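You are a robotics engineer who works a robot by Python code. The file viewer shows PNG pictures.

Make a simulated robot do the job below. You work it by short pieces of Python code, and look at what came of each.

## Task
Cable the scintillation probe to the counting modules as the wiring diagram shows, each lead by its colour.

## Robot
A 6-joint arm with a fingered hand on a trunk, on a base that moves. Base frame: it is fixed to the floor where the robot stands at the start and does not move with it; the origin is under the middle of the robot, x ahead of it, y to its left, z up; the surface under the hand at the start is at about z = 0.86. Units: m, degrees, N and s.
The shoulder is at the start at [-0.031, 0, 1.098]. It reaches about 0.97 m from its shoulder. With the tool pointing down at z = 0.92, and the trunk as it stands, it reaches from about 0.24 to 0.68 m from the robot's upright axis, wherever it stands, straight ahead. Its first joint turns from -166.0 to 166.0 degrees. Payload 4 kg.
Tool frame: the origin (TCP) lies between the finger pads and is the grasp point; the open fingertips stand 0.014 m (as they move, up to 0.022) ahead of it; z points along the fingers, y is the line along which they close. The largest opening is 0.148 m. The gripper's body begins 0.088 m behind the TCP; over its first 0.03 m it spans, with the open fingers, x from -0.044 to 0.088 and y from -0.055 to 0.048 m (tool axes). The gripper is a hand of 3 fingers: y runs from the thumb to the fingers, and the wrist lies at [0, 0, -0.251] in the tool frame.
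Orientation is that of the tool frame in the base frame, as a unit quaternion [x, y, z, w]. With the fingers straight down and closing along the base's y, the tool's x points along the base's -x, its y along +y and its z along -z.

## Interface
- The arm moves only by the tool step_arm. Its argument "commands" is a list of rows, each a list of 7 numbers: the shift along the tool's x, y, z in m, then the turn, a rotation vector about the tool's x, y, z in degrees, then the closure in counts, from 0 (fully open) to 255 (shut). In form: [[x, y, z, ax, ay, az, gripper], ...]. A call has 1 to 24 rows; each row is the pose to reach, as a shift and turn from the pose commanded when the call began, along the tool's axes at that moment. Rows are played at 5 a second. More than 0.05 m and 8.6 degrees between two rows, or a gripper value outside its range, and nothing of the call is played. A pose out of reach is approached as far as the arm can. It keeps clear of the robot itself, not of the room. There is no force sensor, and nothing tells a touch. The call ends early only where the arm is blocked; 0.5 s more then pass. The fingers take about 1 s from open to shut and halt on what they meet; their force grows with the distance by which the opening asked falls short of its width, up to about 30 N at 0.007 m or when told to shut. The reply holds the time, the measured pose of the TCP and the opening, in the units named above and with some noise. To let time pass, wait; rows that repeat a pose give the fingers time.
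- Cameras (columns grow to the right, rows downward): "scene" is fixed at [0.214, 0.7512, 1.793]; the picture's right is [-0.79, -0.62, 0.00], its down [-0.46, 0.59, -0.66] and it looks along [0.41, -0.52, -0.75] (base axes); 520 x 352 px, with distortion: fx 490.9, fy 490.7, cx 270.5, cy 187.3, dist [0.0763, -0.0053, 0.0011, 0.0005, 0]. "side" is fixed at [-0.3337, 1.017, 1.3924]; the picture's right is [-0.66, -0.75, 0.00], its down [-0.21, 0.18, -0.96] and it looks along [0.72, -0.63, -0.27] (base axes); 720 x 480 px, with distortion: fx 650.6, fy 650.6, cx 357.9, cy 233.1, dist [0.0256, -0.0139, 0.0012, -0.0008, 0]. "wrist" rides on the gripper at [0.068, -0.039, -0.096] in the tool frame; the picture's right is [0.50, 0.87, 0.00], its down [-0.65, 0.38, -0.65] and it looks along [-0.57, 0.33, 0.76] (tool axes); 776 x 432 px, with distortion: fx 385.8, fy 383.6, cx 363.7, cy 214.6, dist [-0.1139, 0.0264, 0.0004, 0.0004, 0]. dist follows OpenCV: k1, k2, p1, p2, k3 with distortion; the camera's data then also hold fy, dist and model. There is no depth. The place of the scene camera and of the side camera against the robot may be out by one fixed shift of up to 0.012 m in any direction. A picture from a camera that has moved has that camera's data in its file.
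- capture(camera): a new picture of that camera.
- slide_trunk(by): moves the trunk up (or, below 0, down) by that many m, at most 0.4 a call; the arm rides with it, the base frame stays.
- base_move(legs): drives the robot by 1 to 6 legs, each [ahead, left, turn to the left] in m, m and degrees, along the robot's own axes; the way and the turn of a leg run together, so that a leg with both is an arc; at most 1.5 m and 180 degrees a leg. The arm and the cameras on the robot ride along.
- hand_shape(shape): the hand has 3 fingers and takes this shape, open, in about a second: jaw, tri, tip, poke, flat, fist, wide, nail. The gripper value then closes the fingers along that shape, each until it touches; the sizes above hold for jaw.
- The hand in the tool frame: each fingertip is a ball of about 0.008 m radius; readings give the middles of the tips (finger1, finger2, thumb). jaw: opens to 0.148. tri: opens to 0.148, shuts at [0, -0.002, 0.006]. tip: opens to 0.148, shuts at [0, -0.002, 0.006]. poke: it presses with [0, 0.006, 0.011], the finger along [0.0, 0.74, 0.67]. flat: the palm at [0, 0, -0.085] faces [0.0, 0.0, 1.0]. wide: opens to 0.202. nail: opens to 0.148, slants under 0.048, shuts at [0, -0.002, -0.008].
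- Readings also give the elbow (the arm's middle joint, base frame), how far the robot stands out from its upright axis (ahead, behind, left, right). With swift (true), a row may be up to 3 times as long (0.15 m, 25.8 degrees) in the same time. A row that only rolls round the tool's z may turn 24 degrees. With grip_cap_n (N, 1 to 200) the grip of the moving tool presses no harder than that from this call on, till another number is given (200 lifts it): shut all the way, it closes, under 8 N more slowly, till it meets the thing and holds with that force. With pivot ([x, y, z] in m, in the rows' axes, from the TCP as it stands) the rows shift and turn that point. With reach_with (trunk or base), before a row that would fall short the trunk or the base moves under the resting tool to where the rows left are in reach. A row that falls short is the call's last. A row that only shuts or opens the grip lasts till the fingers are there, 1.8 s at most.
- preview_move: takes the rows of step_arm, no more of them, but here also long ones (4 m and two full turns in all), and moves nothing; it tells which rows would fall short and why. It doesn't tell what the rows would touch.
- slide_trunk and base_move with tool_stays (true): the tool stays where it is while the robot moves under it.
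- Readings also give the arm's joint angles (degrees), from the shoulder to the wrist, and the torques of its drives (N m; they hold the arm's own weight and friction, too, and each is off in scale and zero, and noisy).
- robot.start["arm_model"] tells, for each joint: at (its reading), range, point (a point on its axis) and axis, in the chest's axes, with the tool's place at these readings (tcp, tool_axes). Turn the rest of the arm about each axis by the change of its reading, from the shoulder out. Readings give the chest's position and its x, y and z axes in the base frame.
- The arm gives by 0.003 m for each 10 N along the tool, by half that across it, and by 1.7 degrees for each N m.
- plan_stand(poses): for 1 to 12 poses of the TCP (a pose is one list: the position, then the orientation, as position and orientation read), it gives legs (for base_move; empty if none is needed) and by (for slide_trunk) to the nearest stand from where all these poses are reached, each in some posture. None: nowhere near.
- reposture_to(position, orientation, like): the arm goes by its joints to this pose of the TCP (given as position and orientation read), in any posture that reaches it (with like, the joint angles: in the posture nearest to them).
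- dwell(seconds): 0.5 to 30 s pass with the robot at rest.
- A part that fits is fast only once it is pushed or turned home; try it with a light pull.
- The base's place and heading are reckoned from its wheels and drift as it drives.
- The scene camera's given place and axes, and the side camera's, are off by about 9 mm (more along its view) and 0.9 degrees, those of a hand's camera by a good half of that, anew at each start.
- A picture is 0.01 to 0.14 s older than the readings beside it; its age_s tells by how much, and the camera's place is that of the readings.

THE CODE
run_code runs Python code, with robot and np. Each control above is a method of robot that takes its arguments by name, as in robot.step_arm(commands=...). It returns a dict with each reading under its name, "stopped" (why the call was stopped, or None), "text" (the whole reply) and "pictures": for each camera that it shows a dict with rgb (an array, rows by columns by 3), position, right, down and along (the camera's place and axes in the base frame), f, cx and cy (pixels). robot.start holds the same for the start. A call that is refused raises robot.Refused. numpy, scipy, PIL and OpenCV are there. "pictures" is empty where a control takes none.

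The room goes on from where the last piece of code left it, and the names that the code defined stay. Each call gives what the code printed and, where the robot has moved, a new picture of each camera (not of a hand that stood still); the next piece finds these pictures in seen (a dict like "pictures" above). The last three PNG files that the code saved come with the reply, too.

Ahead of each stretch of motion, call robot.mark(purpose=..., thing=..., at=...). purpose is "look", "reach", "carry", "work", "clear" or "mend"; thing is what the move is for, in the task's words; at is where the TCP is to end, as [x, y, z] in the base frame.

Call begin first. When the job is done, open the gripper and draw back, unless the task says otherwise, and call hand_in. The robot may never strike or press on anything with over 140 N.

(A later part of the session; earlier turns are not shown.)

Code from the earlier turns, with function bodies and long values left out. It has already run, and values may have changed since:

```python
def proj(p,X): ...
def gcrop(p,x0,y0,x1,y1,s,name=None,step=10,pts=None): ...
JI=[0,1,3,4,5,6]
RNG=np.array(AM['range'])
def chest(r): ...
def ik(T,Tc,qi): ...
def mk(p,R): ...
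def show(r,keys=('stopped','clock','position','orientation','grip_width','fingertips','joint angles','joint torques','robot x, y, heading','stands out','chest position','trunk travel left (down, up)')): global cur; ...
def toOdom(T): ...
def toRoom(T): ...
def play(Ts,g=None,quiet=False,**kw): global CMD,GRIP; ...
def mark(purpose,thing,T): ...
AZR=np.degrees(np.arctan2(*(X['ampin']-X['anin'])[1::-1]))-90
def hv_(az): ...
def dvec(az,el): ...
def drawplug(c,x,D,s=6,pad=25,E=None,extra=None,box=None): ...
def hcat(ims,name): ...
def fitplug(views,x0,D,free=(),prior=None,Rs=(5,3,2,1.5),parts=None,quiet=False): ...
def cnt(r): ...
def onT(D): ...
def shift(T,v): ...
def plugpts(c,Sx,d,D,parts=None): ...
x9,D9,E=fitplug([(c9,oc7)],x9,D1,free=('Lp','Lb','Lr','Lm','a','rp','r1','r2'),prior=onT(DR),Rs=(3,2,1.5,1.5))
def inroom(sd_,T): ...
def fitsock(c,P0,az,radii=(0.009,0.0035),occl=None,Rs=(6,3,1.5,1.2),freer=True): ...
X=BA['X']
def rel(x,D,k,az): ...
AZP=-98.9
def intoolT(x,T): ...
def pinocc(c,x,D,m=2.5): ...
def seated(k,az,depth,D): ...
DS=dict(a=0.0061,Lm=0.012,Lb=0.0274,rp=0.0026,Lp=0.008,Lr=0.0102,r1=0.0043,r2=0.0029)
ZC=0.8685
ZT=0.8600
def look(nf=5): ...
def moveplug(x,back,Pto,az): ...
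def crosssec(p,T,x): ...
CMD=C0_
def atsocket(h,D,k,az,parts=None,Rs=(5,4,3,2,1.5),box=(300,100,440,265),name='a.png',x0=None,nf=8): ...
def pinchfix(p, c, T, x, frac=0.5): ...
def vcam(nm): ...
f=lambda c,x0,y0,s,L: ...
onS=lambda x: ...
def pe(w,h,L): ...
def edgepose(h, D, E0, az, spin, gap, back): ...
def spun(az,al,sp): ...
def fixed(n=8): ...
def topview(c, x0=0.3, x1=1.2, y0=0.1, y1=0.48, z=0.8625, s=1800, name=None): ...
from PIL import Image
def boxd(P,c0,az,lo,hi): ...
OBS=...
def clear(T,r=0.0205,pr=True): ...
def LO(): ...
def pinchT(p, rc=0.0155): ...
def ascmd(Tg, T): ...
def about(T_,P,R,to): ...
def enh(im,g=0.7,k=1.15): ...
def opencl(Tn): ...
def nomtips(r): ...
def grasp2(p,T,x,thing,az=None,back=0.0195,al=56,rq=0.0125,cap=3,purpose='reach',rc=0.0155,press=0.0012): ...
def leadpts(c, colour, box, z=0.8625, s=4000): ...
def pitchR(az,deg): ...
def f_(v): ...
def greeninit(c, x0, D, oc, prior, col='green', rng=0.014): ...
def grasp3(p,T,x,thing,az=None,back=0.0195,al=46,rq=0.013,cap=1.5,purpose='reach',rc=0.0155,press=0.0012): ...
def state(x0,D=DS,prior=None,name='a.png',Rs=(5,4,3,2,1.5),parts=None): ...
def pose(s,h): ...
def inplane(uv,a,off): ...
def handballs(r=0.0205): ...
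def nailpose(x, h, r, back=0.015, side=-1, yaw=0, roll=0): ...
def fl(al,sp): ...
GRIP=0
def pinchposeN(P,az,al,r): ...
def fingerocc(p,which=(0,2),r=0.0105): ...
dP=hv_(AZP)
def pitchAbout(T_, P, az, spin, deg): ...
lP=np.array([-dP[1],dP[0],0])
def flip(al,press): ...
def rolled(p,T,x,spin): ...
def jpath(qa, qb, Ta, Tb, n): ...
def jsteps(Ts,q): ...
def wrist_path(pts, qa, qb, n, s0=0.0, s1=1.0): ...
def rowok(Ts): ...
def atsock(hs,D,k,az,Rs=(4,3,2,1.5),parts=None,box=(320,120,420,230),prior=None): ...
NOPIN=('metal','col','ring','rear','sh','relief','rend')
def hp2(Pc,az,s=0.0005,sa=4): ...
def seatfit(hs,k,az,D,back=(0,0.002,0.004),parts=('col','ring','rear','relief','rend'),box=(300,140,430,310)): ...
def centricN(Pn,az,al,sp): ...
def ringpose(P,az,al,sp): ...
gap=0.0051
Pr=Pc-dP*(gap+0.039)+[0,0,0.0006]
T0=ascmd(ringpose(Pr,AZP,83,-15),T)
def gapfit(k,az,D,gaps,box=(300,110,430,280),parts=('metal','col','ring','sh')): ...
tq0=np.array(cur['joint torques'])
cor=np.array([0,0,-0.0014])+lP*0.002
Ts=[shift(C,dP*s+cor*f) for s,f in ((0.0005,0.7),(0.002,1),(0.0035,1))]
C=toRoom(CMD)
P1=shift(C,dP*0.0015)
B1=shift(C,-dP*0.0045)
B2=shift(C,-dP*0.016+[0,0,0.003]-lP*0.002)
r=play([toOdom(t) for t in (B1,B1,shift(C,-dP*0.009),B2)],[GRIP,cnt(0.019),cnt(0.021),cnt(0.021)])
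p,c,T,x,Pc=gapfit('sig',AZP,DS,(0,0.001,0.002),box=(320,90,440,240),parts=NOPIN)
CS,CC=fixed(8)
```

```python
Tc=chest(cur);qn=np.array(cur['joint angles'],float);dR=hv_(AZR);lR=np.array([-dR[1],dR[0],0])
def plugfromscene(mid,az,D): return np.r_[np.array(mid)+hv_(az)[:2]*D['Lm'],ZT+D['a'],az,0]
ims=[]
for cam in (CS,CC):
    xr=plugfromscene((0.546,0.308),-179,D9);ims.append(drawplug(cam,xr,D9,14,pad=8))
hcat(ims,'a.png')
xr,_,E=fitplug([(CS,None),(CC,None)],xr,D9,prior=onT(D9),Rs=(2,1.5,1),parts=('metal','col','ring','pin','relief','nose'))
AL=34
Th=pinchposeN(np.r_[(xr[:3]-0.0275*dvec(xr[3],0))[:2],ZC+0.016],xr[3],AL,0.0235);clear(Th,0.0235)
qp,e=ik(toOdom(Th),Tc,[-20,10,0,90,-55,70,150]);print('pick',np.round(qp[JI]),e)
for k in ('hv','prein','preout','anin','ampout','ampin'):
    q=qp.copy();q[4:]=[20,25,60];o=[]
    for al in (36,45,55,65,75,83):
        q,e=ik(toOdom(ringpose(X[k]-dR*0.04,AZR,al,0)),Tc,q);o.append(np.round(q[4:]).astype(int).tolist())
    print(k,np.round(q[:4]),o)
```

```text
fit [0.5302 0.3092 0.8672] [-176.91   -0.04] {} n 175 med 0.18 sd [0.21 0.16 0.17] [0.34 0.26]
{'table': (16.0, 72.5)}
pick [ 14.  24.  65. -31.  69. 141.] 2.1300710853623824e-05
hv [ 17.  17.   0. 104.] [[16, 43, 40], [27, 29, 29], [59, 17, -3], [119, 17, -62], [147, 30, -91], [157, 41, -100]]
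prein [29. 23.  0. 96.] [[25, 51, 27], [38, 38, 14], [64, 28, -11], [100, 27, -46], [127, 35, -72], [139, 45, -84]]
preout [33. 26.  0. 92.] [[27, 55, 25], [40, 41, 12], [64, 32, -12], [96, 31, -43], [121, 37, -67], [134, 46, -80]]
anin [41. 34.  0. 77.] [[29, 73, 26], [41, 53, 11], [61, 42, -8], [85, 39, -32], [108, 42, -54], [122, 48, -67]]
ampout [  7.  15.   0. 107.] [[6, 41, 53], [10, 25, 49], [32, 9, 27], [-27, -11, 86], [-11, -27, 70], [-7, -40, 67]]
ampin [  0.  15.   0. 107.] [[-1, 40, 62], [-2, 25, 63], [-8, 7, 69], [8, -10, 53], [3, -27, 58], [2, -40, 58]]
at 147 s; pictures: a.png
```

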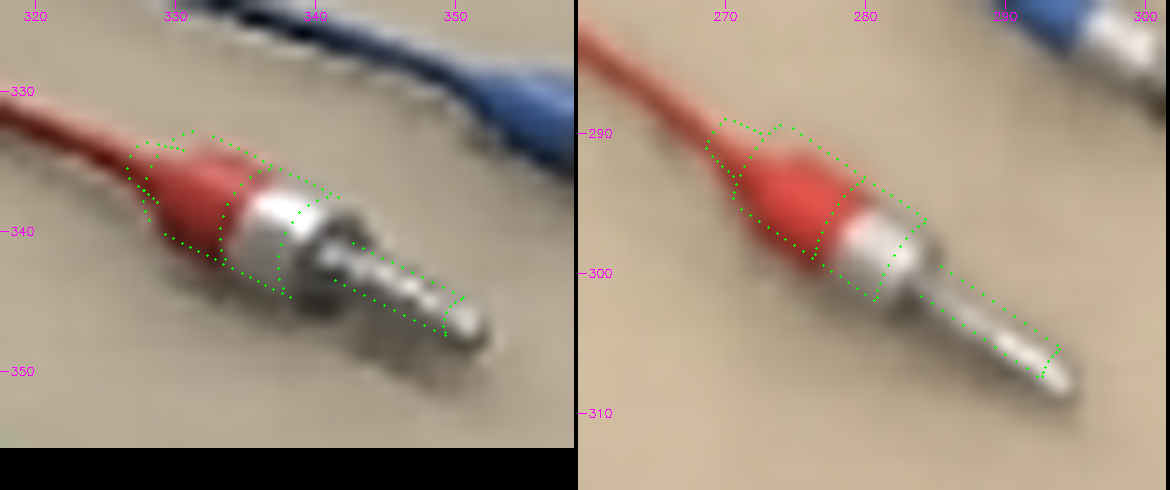

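```python
def fly(pts,Tend,qguess,n,s0=0.0,s1=0.95,r=0.021,show_=True):
    global Tc
    Tc=chest(cur);qa,_=ik(CMD,Tc,np.array(cur['joint angles'],float));qb,e=ik(toOdom(Tend),Tc,qguess);assert e<0.5,e
    Ts,Q=wrist_path([toRoom(CMD)[:3,3]]+list(pts)+[Tend[:3,3]],qa,qb,n,s0,s1);Ts[-1]=toOdom(Tend);rowok(Ts)
    if show_:
        for t,q in zip(Ts,Q):
            tr=toRoom(t);print(np.round(tr[:3,3],3),np.round(q[JI]),'LIM' if ((q<RNG[:,0]-1e-6)|(q>RNG[:,1]+1e-6)).any() else '',end=' ');clear(tr,r)
    return Ts
OBS['greenfar']=((0.9087,0.1713),-8.9,(-0.0065,0,0.907),(0.0065,0.045,0.921))
Ts=fly([[0.906,0.222,0.955],[0.86,0.27,0.985],[0.72,0.305,0.965],[0.58,0.311,0.915]],Th,qp,21,0.06,0.95)
```

```text
max turn 8.7 max step 0.025 rows 21
[0.911 0.213 0.928] [-19.  13. 111.  38. -49.  16.]  {'table': (20.5, 29.9), 'redfar': (16.5, 77.5), 'greenfar': (-1.0, 89.1)}
[0.908 0.219 0.95 ] [-18.  10. 112.  37. -47.  18.]  {'redfar': (22.7, 93.7), 'greenfar': (10.1, 93.7)}
[0.901 0.23  0.964] [-16.   5. 113.  33. -41.  25.]  {}
[0.886 0.247 0.976] [-13.   0. 116.  29. -34.  32.]  {}
[0.869 0.264 0.984] [-10.  -4. 118.  25. -27.  39.]  {}
[0.851 0.274 0.985] [ -7.  -6. 118.  21. -21.  46.]  {}
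[0.832 0.282 0.983] [ -3.  -8. 117.  17. -14.  53.]  {}
[0.81  0.289 0.981] [ -0.  -9. 116.  14.  -7.  60.]  {}
[0.787 0.295 0.977] [  3.  -9. 114.  10.  -1.  67.]  {}
[0.763 0.3   0.973] [  6.  -9. 111.   6.   6.  74.]  {}
[0.74  0.303 0.969] [  8.  -8. 108.   2.  12.  81.]  {}
[0.717 0.305 0.964] [ 10.  -6. 104.  -2.  19.  88.]  {}
[0.695 0.307 0.959] [ 11.  -4. 100.  -6.  26.  95.]  {}
[0.673 0.308 0.953] [ 12.  -1.  96. -10.  32. 102.]  {}
[0.65  0.309 0.946] [ 13.   2.  91. -14.  39. 109.]  {}
[0.629 0.31  0.938] [ 13.   6.  86. -17.  46. 116.]  {}
[0.607 0.311 0.929] [ 13.  10.  81. -21.  52. 124.]  {}
[0.587 0.311 0.919] [ 13.  14.  75. -25.  59. 131.]  {}
[0.568 0.311 0.907] [ 13.  19.  69. -29.  66. 138.]  {}
[0.551 0.31  0.892] [ 14.  23.  65. -31.  69. 141.]  {'table': (24.0, 79.8)}
[0.544 0.31  0.884] [ 14.  24.  65. -31.  69. 141.]  {'table': (16.7, 72.5)}
at 147 s; pictures: none, as the robot has not moved
```

```python
Ts=fly([[0.9155,0.228,0.94],[0.905,0.243,0.968],[0.86,0.272,0.985],[0.72,0.305,0.965],[0.58,0.311,0.915]],Th,qp,22,0.07,0.96,show_=False)
for t in Ts[:4]: clear(toRoom(t),0.0235)
mark('reach','red lead plug',Th)
r=play(Ts,cnt(0.0235))
p,c,T,x=state(xr,D9,prior=onT(D9),Rs=(9,6,4,3,2,1.5))
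```

```text
max turn 8.2 max step 0.024 rows 22
{'table': (16.2, 27.1), 'redfar': (18.8, 81.3), 'greenfar': (5.4, 94.6)}
{'greenfar': (16.2, 105.0)}
{}
{}
stopped None
clock 152.0
grip_width 0.0294
fingertips [[0.0192, 0.0118, -0.0087], [-0.0202, 0.0131, -0.0081], [0.0002, -0.0231, -0.0075]]
joint angles [14.6, 24.5, 0.0, 64.6, -30.7, 68.5, 140.8]
joint torques [-0.11, -24.15, 1.0, -6.44, -0.34, -0.13, -0.02]
chest position [0.8353, 0.9, 0.8677]
TCP room [0.5426 0.3096 0.884 ] err mm(room axes) [-0.8998 -0.3361 -0.4382] deg [ 0.1494 -0.1831  0.2385]
fit [0.5306 0.3105 0.8677] [-178.44    0.11] {} n 99 med 0.12 sd [0.06 0.09 0.16] [0.14 0.19]
pinch along -27.2 lat -2.1 height over contact 15.2 (each [15.5 14.9]) spread 41.6
f1 along 0.4 left -1.5 up 35.4 radial 35.5 ang 92
f2 along -26.6 left -22.9 up 16.3 radial 28.1 ang 145
th along -27.6 left 18.6 up 15.7 radial 24.4 ang 40
T-CMD [ 0.6163  2.0539 -1.0245]
at 152 s; pictures: scene, wrist, side, a.png
```

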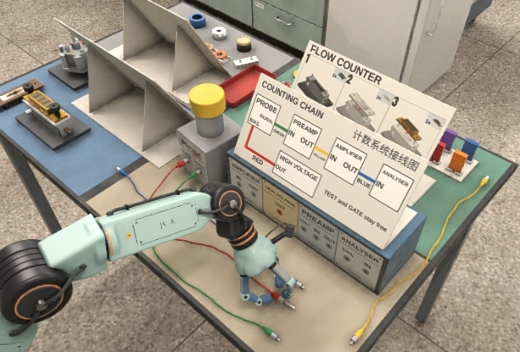

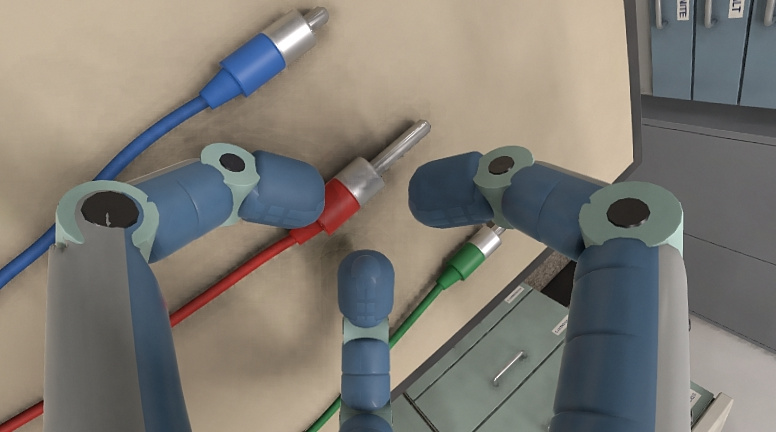

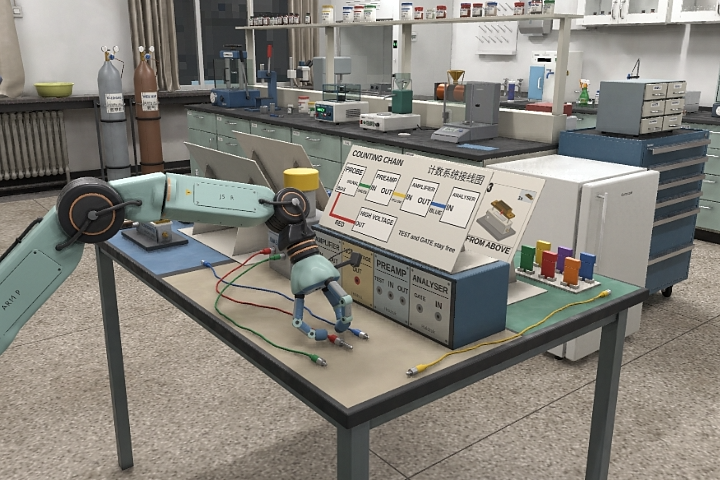

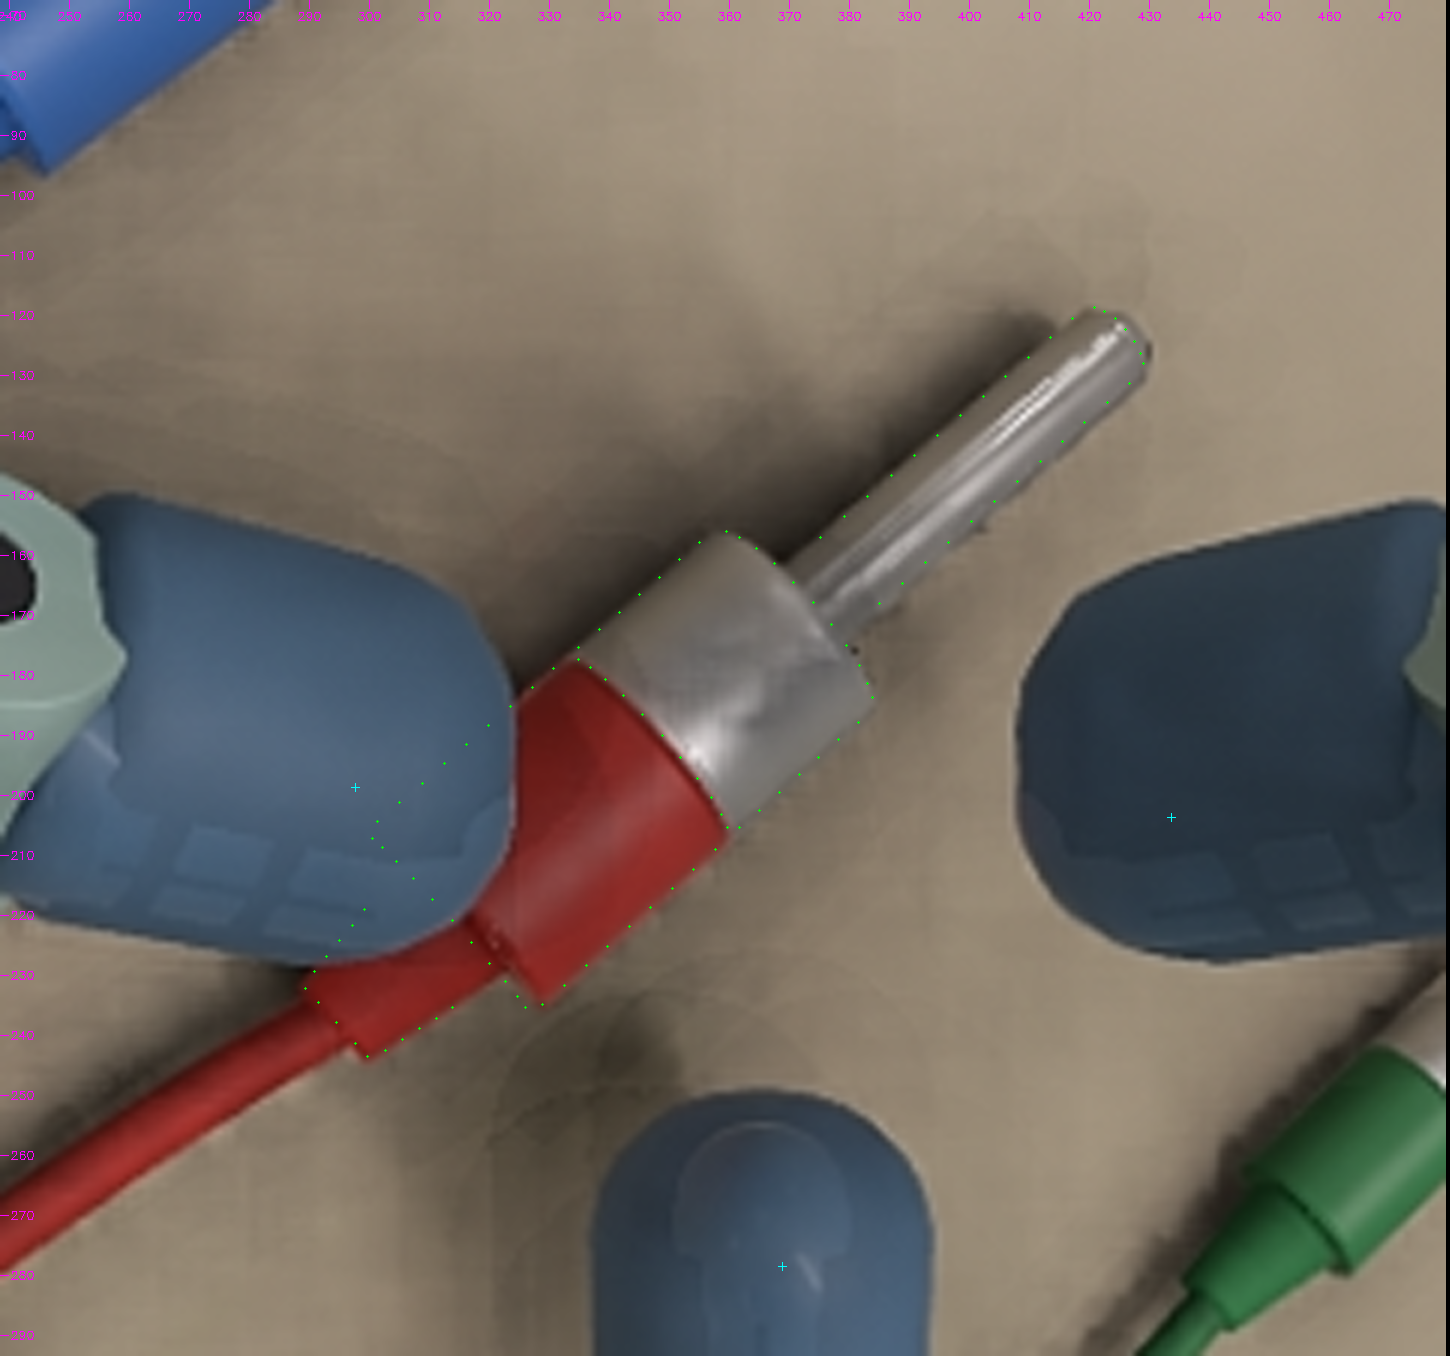

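```python
import inspect
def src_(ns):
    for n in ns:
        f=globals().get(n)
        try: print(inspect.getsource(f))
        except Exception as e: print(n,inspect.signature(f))
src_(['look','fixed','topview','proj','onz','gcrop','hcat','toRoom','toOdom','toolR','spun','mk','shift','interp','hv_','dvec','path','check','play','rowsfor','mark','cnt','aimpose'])
```

```text
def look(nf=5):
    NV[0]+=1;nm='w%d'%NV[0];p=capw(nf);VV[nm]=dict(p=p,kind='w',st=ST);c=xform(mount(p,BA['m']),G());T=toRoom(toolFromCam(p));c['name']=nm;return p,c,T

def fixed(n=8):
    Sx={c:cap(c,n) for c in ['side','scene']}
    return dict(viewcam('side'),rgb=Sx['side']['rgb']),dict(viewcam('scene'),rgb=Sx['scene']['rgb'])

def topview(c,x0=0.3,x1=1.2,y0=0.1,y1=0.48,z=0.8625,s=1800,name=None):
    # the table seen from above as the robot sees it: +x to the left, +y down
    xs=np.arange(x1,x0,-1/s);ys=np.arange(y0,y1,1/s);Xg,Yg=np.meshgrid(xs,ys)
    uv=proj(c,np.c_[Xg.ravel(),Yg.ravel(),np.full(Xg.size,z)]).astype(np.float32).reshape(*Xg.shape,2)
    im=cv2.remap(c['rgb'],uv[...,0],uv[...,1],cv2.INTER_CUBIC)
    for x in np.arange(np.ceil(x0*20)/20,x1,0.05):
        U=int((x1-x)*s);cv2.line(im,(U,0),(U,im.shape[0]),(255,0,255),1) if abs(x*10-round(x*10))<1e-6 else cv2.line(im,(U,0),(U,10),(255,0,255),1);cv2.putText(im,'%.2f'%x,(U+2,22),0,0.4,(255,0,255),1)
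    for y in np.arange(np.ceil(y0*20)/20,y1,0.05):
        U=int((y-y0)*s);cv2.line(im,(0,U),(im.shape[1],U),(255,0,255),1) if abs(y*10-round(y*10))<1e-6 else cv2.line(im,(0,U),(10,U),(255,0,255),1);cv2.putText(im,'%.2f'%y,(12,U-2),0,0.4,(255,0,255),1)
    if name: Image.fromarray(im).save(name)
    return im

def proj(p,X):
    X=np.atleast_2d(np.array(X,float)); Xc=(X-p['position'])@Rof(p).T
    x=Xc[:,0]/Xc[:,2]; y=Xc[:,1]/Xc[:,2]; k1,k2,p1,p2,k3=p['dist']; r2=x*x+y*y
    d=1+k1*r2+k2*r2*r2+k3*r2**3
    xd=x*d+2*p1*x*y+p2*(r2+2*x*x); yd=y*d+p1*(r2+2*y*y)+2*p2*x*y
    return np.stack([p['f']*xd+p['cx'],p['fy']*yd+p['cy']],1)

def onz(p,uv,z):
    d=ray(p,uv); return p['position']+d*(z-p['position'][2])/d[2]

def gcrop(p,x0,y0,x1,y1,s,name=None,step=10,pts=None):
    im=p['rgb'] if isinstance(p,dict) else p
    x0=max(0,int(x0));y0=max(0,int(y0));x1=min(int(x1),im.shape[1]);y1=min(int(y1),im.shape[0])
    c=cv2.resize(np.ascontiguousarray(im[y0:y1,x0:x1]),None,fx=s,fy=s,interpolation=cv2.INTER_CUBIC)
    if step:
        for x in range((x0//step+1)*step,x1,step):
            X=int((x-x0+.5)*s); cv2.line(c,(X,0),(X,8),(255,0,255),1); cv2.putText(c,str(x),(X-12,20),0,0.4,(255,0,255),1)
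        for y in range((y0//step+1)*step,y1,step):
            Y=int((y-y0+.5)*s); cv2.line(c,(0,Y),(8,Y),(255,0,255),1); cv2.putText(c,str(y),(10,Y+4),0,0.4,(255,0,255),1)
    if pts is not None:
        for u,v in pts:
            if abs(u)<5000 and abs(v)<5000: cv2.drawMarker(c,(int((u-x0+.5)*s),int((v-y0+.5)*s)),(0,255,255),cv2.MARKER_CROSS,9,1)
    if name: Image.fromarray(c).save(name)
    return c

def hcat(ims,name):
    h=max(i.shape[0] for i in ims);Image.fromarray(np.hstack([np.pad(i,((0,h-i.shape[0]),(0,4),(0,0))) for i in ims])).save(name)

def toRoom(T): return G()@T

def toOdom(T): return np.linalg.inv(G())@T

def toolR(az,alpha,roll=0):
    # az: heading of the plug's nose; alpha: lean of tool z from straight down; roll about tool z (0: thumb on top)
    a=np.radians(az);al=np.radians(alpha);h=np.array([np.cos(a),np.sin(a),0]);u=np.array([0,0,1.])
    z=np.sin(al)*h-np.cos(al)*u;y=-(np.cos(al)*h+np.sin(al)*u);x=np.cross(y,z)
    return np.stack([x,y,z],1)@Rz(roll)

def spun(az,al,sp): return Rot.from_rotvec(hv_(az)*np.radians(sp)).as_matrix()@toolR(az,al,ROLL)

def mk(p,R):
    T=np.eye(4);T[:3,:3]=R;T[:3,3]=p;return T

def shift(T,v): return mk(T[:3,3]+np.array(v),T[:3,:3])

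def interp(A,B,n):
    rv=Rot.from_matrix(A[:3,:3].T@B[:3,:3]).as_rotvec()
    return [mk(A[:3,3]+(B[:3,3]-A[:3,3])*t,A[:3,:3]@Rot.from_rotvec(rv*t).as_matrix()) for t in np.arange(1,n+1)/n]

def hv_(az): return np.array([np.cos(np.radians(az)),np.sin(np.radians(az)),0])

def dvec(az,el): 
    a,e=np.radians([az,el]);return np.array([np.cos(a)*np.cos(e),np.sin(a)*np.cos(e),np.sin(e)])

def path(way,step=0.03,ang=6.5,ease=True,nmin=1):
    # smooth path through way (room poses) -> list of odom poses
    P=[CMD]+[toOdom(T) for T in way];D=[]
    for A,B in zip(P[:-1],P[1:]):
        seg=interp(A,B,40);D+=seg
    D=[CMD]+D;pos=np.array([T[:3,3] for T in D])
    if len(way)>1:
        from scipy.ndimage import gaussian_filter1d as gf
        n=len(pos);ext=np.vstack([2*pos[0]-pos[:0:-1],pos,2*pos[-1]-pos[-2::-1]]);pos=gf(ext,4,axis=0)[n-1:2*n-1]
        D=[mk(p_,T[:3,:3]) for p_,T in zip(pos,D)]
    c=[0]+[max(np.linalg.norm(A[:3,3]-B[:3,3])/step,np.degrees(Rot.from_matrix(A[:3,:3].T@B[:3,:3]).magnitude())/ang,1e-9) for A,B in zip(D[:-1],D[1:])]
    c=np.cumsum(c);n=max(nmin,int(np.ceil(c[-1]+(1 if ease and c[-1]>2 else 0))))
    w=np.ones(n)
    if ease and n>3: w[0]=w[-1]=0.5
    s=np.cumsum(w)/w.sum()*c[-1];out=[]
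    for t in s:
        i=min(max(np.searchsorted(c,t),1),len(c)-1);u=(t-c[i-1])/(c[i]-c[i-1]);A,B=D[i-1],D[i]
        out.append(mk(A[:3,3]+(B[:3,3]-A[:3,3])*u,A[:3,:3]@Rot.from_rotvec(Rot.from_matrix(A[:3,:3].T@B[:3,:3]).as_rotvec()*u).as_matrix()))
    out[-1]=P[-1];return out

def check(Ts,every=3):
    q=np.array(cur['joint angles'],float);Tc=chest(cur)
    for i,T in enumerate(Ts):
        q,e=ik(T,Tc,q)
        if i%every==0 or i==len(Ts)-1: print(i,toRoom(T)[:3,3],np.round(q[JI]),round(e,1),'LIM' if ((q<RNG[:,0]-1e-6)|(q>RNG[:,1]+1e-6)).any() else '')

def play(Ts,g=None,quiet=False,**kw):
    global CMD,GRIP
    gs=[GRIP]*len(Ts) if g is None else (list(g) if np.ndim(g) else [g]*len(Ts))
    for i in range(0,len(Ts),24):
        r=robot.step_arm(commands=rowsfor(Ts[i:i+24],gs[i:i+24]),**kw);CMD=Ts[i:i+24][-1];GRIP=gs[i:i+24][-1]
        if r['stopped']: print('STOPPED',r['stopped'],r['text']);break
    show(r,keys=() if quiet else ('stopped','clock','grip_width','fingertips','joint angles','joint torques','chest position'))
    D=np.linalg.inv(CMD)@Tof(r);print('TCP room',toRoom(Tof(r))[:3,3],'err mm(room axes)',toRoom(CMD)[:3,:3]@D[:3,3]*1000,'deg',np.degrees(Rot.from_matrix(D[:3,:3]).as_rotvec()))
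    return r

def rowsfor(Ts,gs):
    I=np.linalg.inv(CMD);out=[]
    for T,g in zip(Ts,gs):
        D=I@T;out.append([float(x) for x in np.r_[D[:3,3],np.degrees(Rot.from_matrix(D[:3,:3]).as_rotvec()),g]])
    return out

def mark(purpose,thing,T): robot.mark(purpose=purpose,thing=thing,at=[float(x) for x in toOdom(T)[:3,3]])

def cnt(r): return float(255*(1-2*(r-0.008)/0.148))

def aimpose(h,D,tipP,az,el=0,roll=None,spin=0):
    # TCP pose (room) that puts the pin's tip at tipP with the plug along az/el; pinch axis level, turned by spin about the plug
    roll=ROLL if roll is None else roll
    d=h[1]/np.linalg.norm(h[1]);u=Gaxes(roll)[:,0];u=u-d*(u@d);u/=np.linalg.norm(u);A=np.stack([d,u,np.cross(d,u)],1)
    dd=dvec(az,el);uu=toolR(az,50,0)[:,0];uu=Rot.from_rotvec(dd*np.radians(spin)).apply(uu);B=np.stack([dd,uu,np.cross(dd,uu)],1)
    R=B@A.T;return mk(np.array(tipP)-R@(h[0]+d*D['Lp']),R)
at 152 s; pictures: none, as the robot has not moved
```

```python
p,c,T,x=state(x,D9,prior=onT(D9))
Image.fromarray(c['rgb']).save('w.png')
print(p['tips'],GRIP,cnt(0.0235))
CS,CC=fixed()
topview(CC,name='t.png')
```

```text
fit [0.5306 0.3105 0.8678] [-178.38    0.2 ] {} n 98 med 0.12 sd [0.06 0.09 0.15] [0.14 0.19]
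pinch along -27.2 lat -2.2 height over contact 15.2 (each [15.5 14.9]) spread 41.6
f1 along 0.5 left -1.5 up 35.4 radial 35.4 ang 92
f2 along -26.6 left -22.9 up 16.3 radial 28.1 ang 145
th along -27.6 left 18.6 up 15.7 radial 24.4 ang 40
T-CMD [ 0.6163  2.0539 -1.0245]
[[ 0.0192  0.0118 -0.0087]
 [-0.0202  0.0131 -0.0081]
 [ 0.0002 -0.0231 -0.0075]] 201.58783783783784 201.58783783783784
at 152 s; pictures: a.png, w.png, t.png
```

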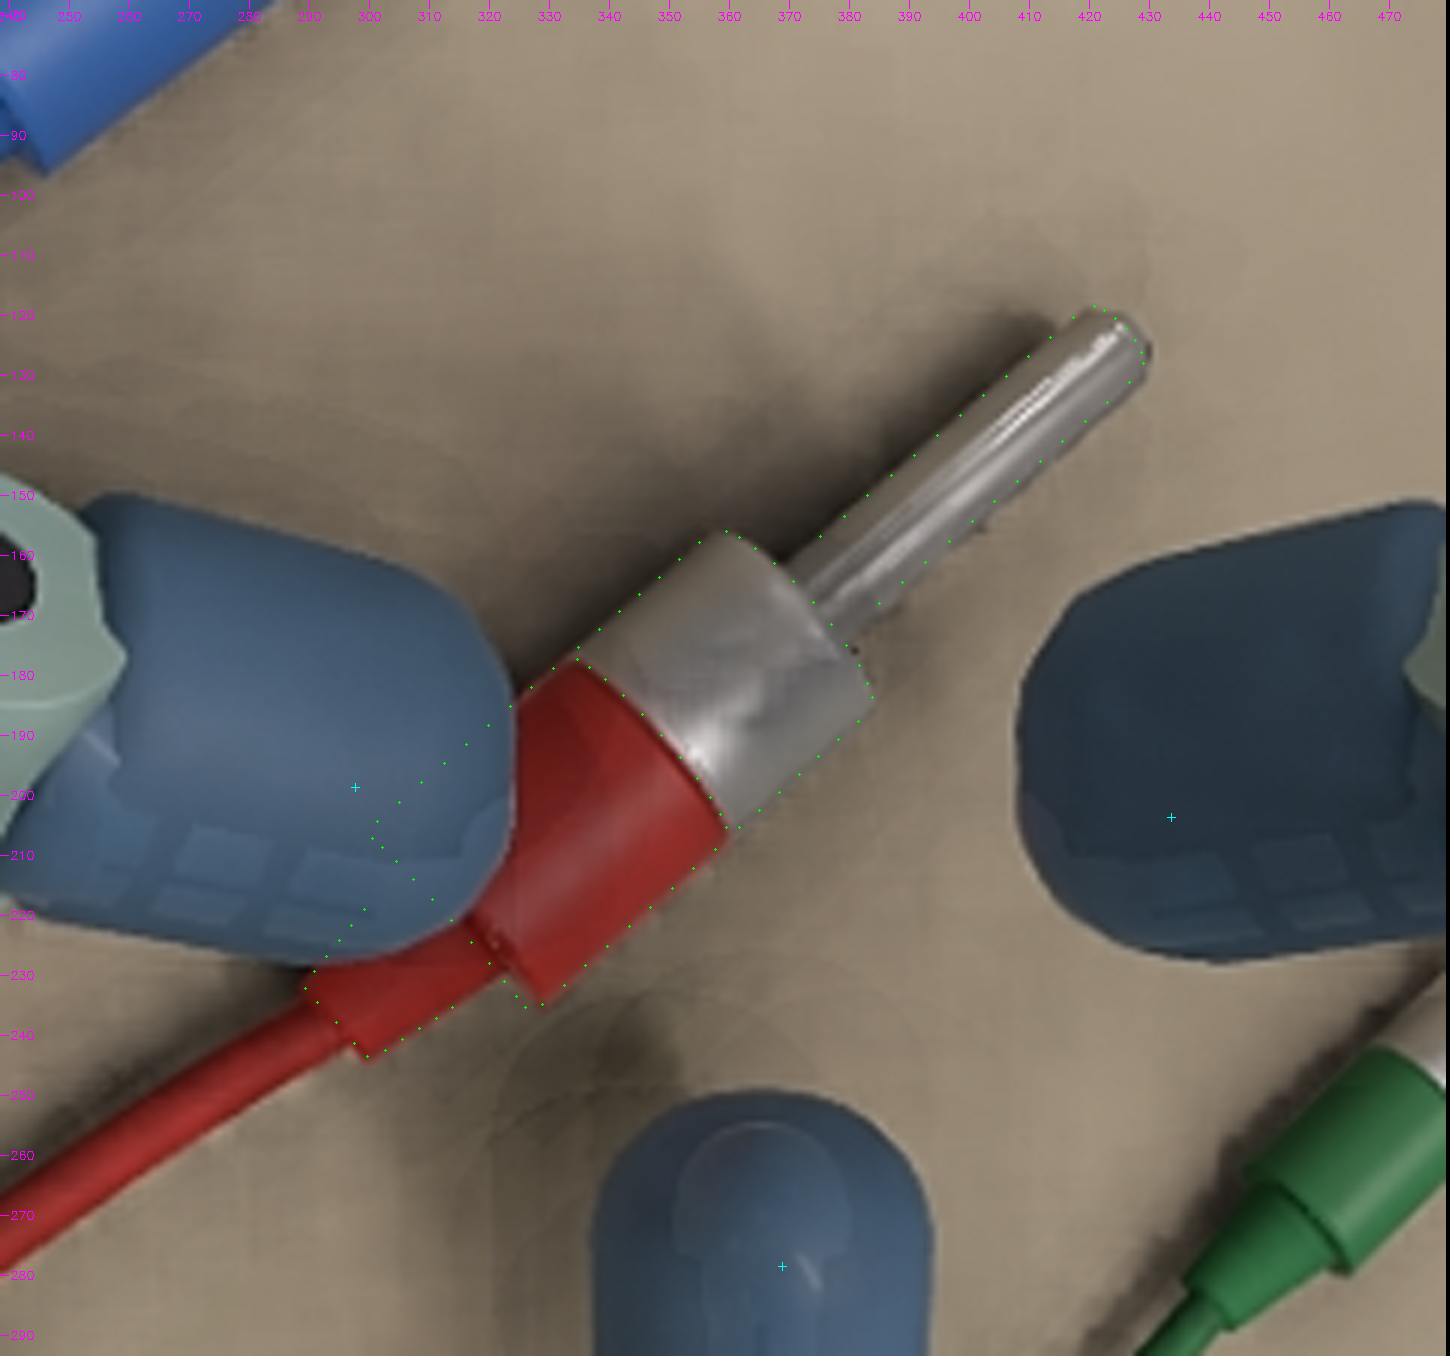

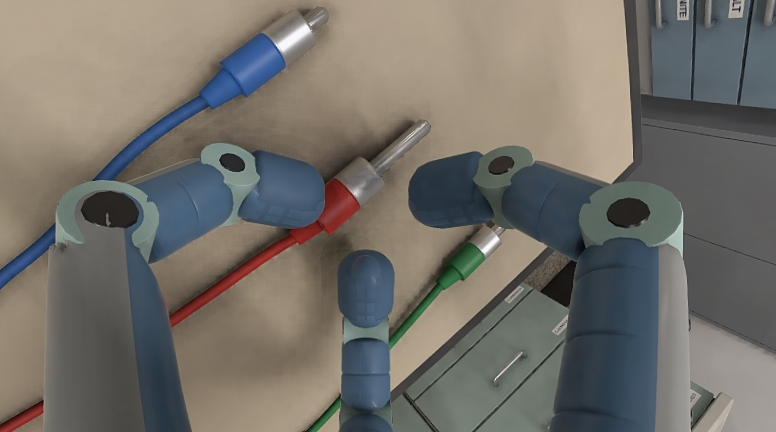

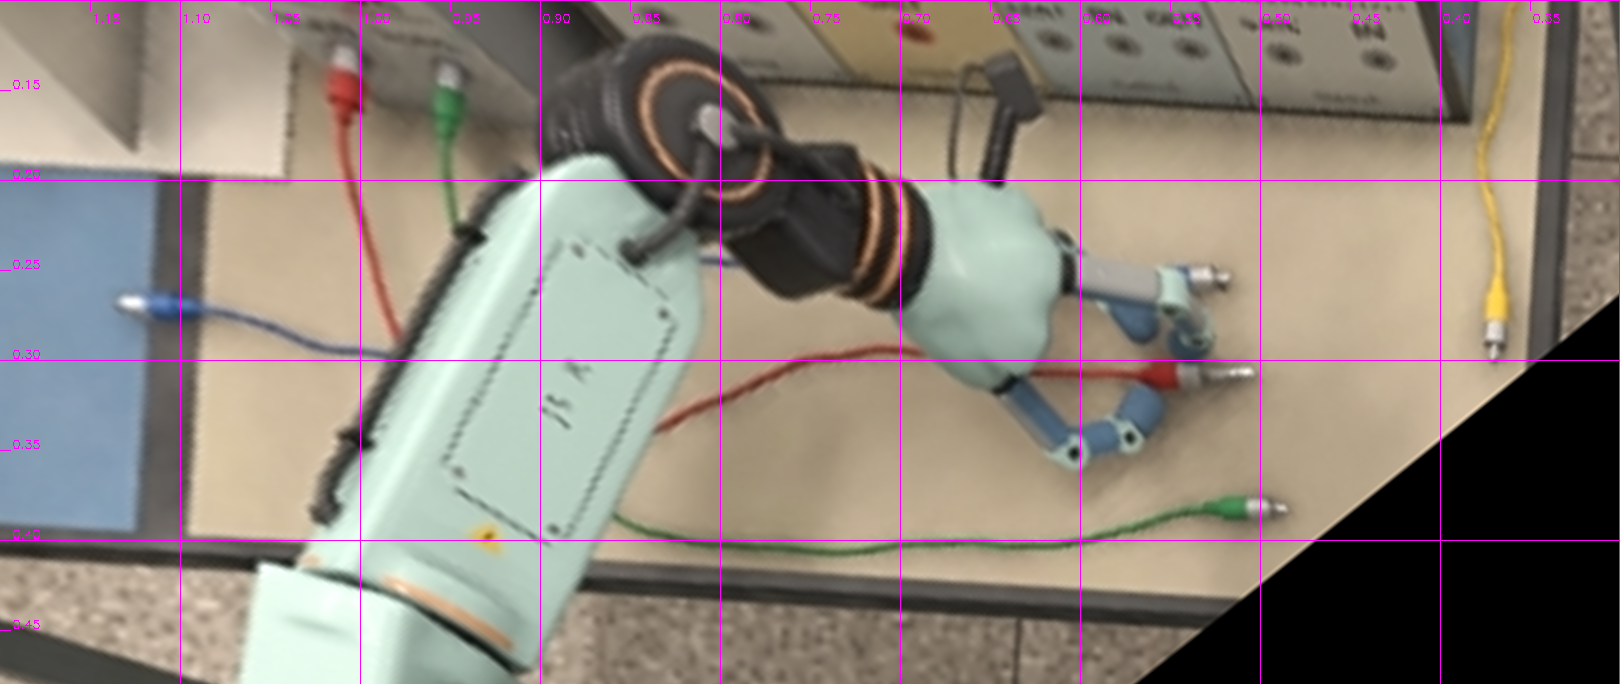

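```python
C0=toRoom(CMD);d=dvec(x[3],0);lat=np.array([-d[1],d[0],0])
Tb=shift(C0,lat*0.0022+[0,0,-0.016])
mark('reach','red lead, free plug',Tb)
rows=[shift(C0,lat*0.002+[0,0,-0.008]),shift(Tb,[0,0,0.002]),Tb,shift(Tb,[0,0,-0.0014]),shift(Tb,[0,0,-0.0027]),shift(Tb,[0,0,-0.0027])]
r=play([toOdom(t) for t in rows],[GRIP,GRIP,GRIP,cnt(0.017),cnt(0.012),cnt(0.012)],grip_cap_n=5)
p,c,T,x=state(x,D9)
Image.fromarray(c['rgb']).save('w.png')
```

```text
stopped None
clock 153.6
grip_width 0.0171
fingertips [[0.0121, 0.0065, -0.0102], [-0.0134, 0.0079, -0.0093], [0.0, -0.0157, -0.0089]]
joint angles [14.3, 25.4, 0.0, 65.7, -31.3, 66.9, 142.2]
joint torques [-1.17, -21.02, 1.02, -5.03, 0.24, -0.09, -0.01]
chest position [0.8352, 0.9001, 0.8677]
TCP room [0.5429 0.3067 0.8678] err mm(room axes) [-0.7122 -1.0279  2.0618] deg [0.0838 0.0608 0.2274]
fit [0.53   0.3093 0.8684] [-181.36    1.95] {} n 67 med 0.31 sd [0.06 0.12 0.18] [0.22 0.31]
pinch along -25.5 lat -0.4 height over contact 1.8 (each [1.9 1.6]) spread 27.1
f1 along -7.9 left 1.3 up 15.1 radial 15.1 ang 85
f2 along -24.5 left -13.9 up 2.9 radial 14.2 ang 168
th along -26.5 left 13.2 up 2.6 radial 13.4 ang 11
T-CMD [0.4299 0.6881 1.3026]
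at 154 s; pictures: scene, wrist, side, a.png, w.png
```

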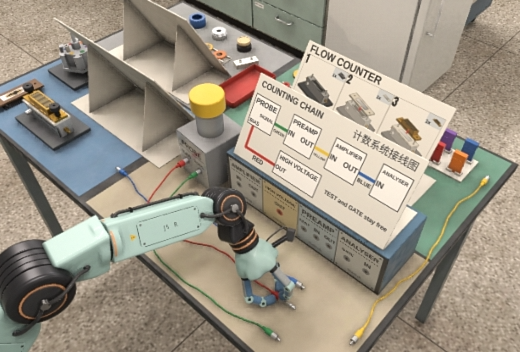

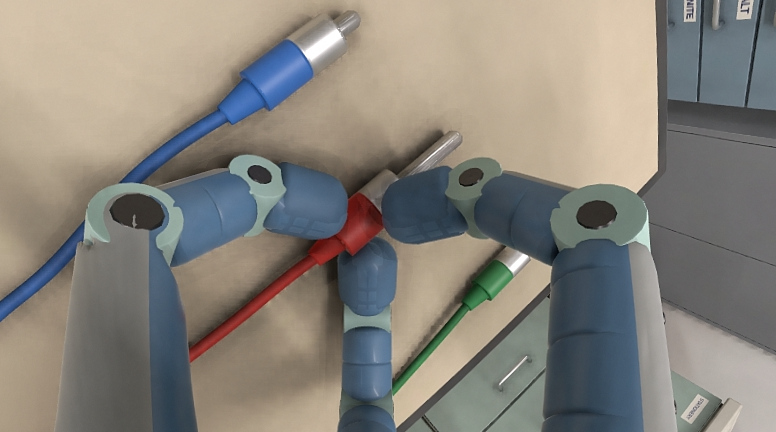

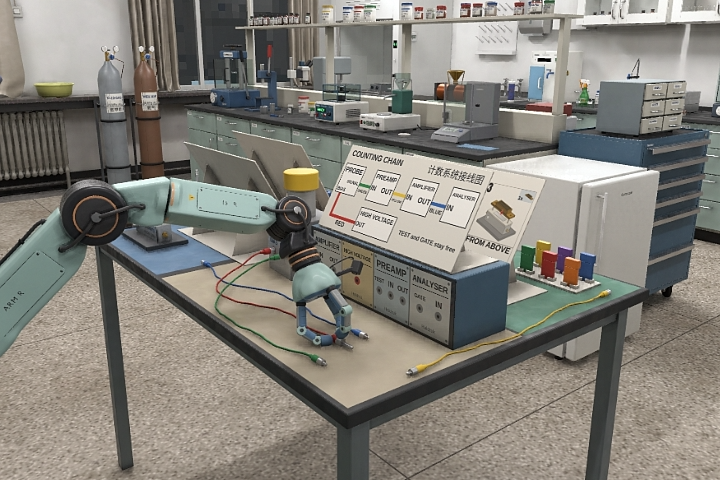

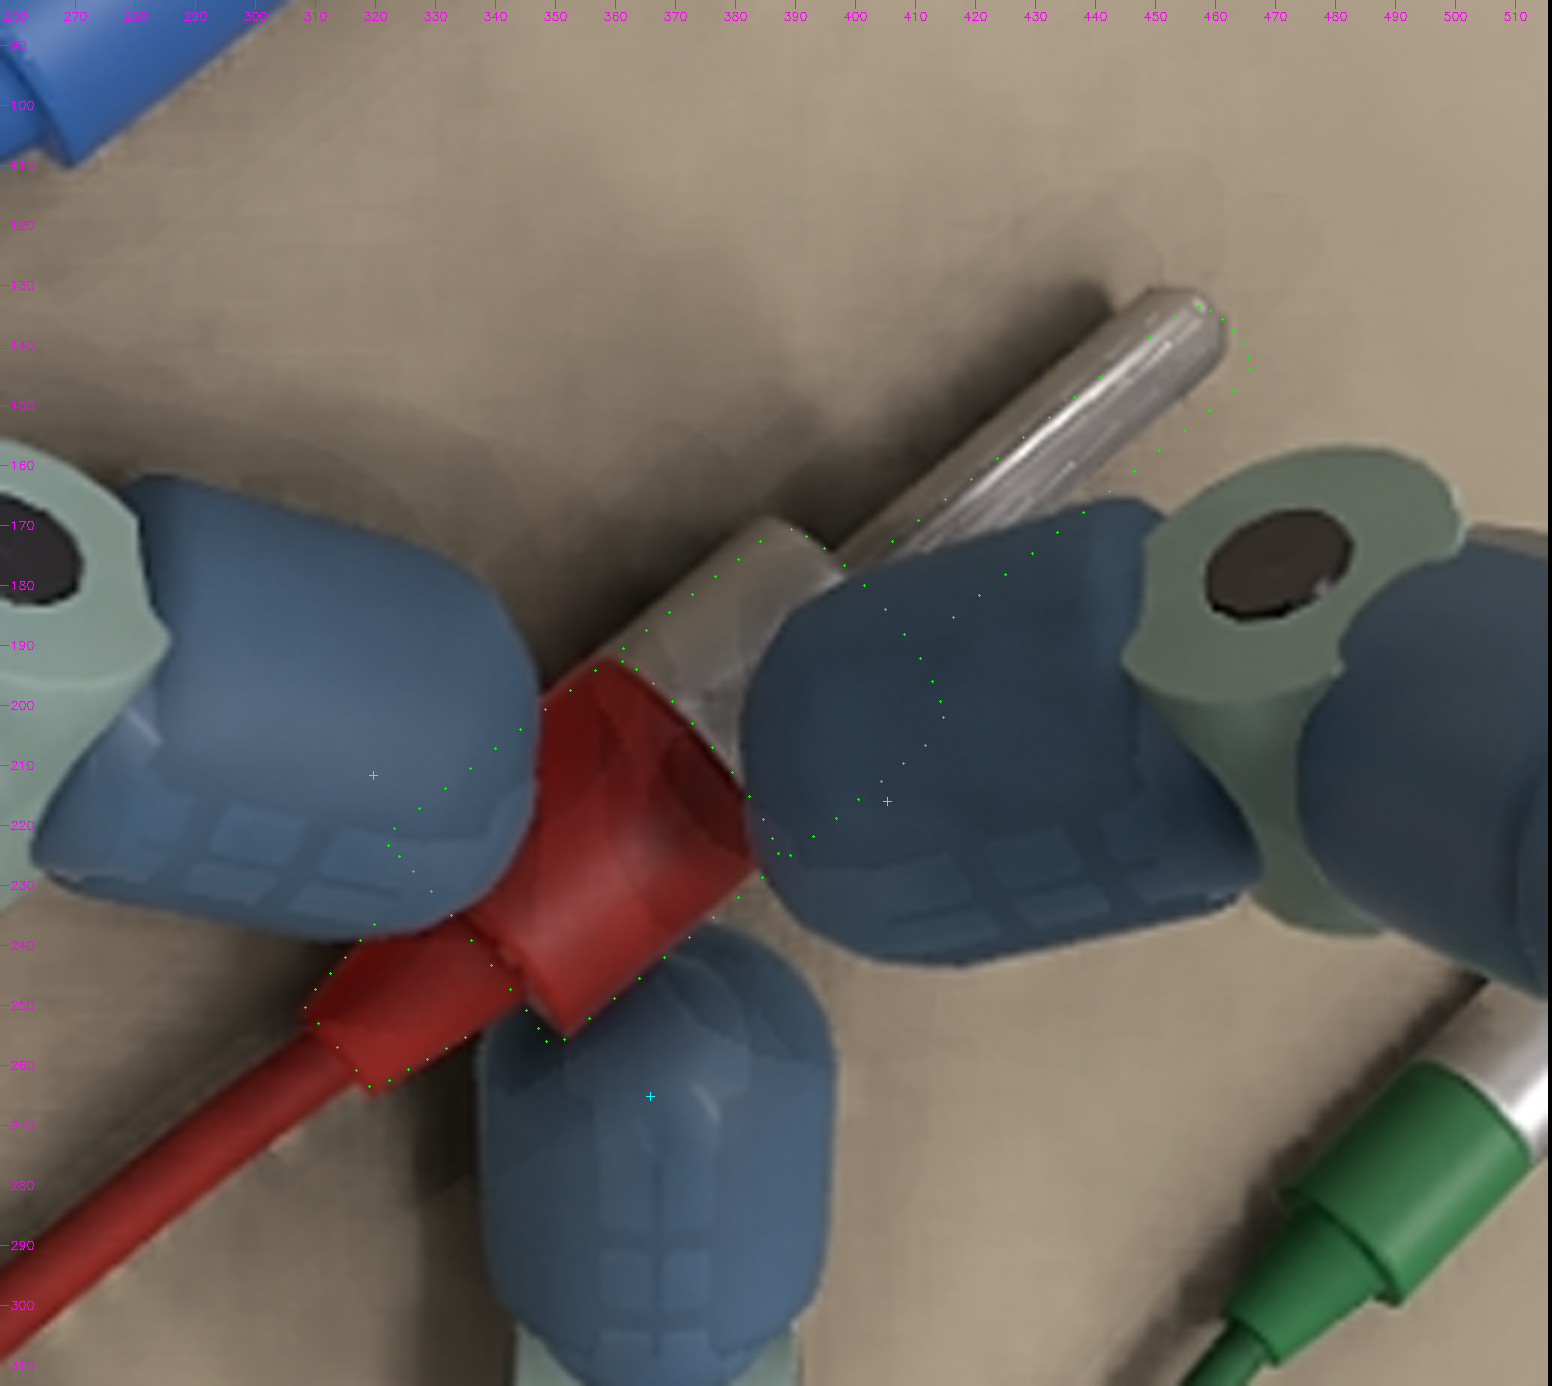

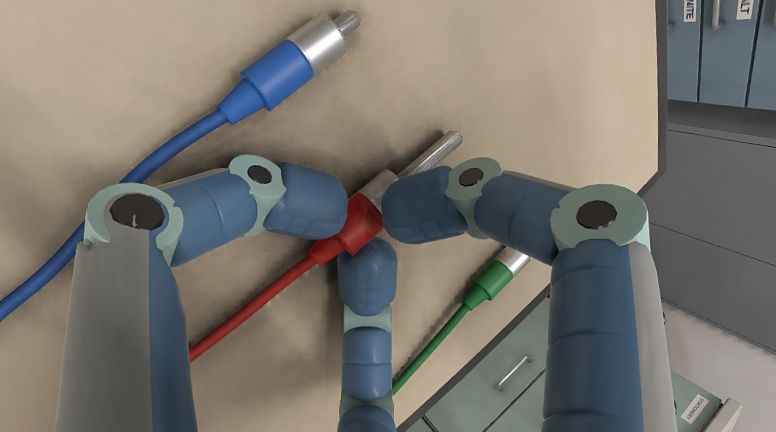

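```python
xq=x.copy();xq[3]=-178.4;xq[4]=0
hs=intoolT(xq,T)
C0=toRoom(CMD)
Tl=shift(C0,[0,0,0.030])
mark('carry','red lead, free plug',Tl)
r=play([toOdom(shift(C0,[0,0,z])) for z in (0.004,0.010,0.019,0.030)])
p,c,T,x=state(lambda T:inroom(hs,T),D9)
Image.fromarray(c['rgb']).save('w.png')
```

```text
stopped None
clock 154.9
grip_width 0.0172
fingertips [[0.0121, 0.0065, -0.0102], [-0.0136, 0.0073, -0.0086], [0.0, -0.0157, -0.0089]]
joint angles [14.5, 24.8, 0.0, 62.3, -30.3, 70.2, 139.7]
joint torques [-0.43, -23.99, 0.99, -6.61, -0.51, -0.09, 0.0]
chest position [0.8351, 0.8999, 0.8677]
TCP room [0.5436 0.3072 0.8935] err mm(room axes) [ 0.066  -0.5871 -2.2382] deg [ 0.1124 -0.0451  0.2188]
fit [0.5311 0.3092 0.895 ] [-180.23   -1.21] {} n 54 med 0.18 sd [0.07 0.14 0.2 ] [0.2  0.28]
pinch along -25.1 lat 0.4 height over contact 28.4 (each [28.2 28.6]) spread 26.7
f1 along -8.2 left 1.5 up 15.0 radial 15.1 ang 84
f2 along -24.4 left -12.9 up 1.2 radial 13.0 ang 175
th along -25.8 left 13.7 up 1.6 radial 13.8 ang 7
T-CMD [ 1.1248  0.5387 -1.6388]
at 155 s; pictures: scene, wrist, side, a.png, w.png
```

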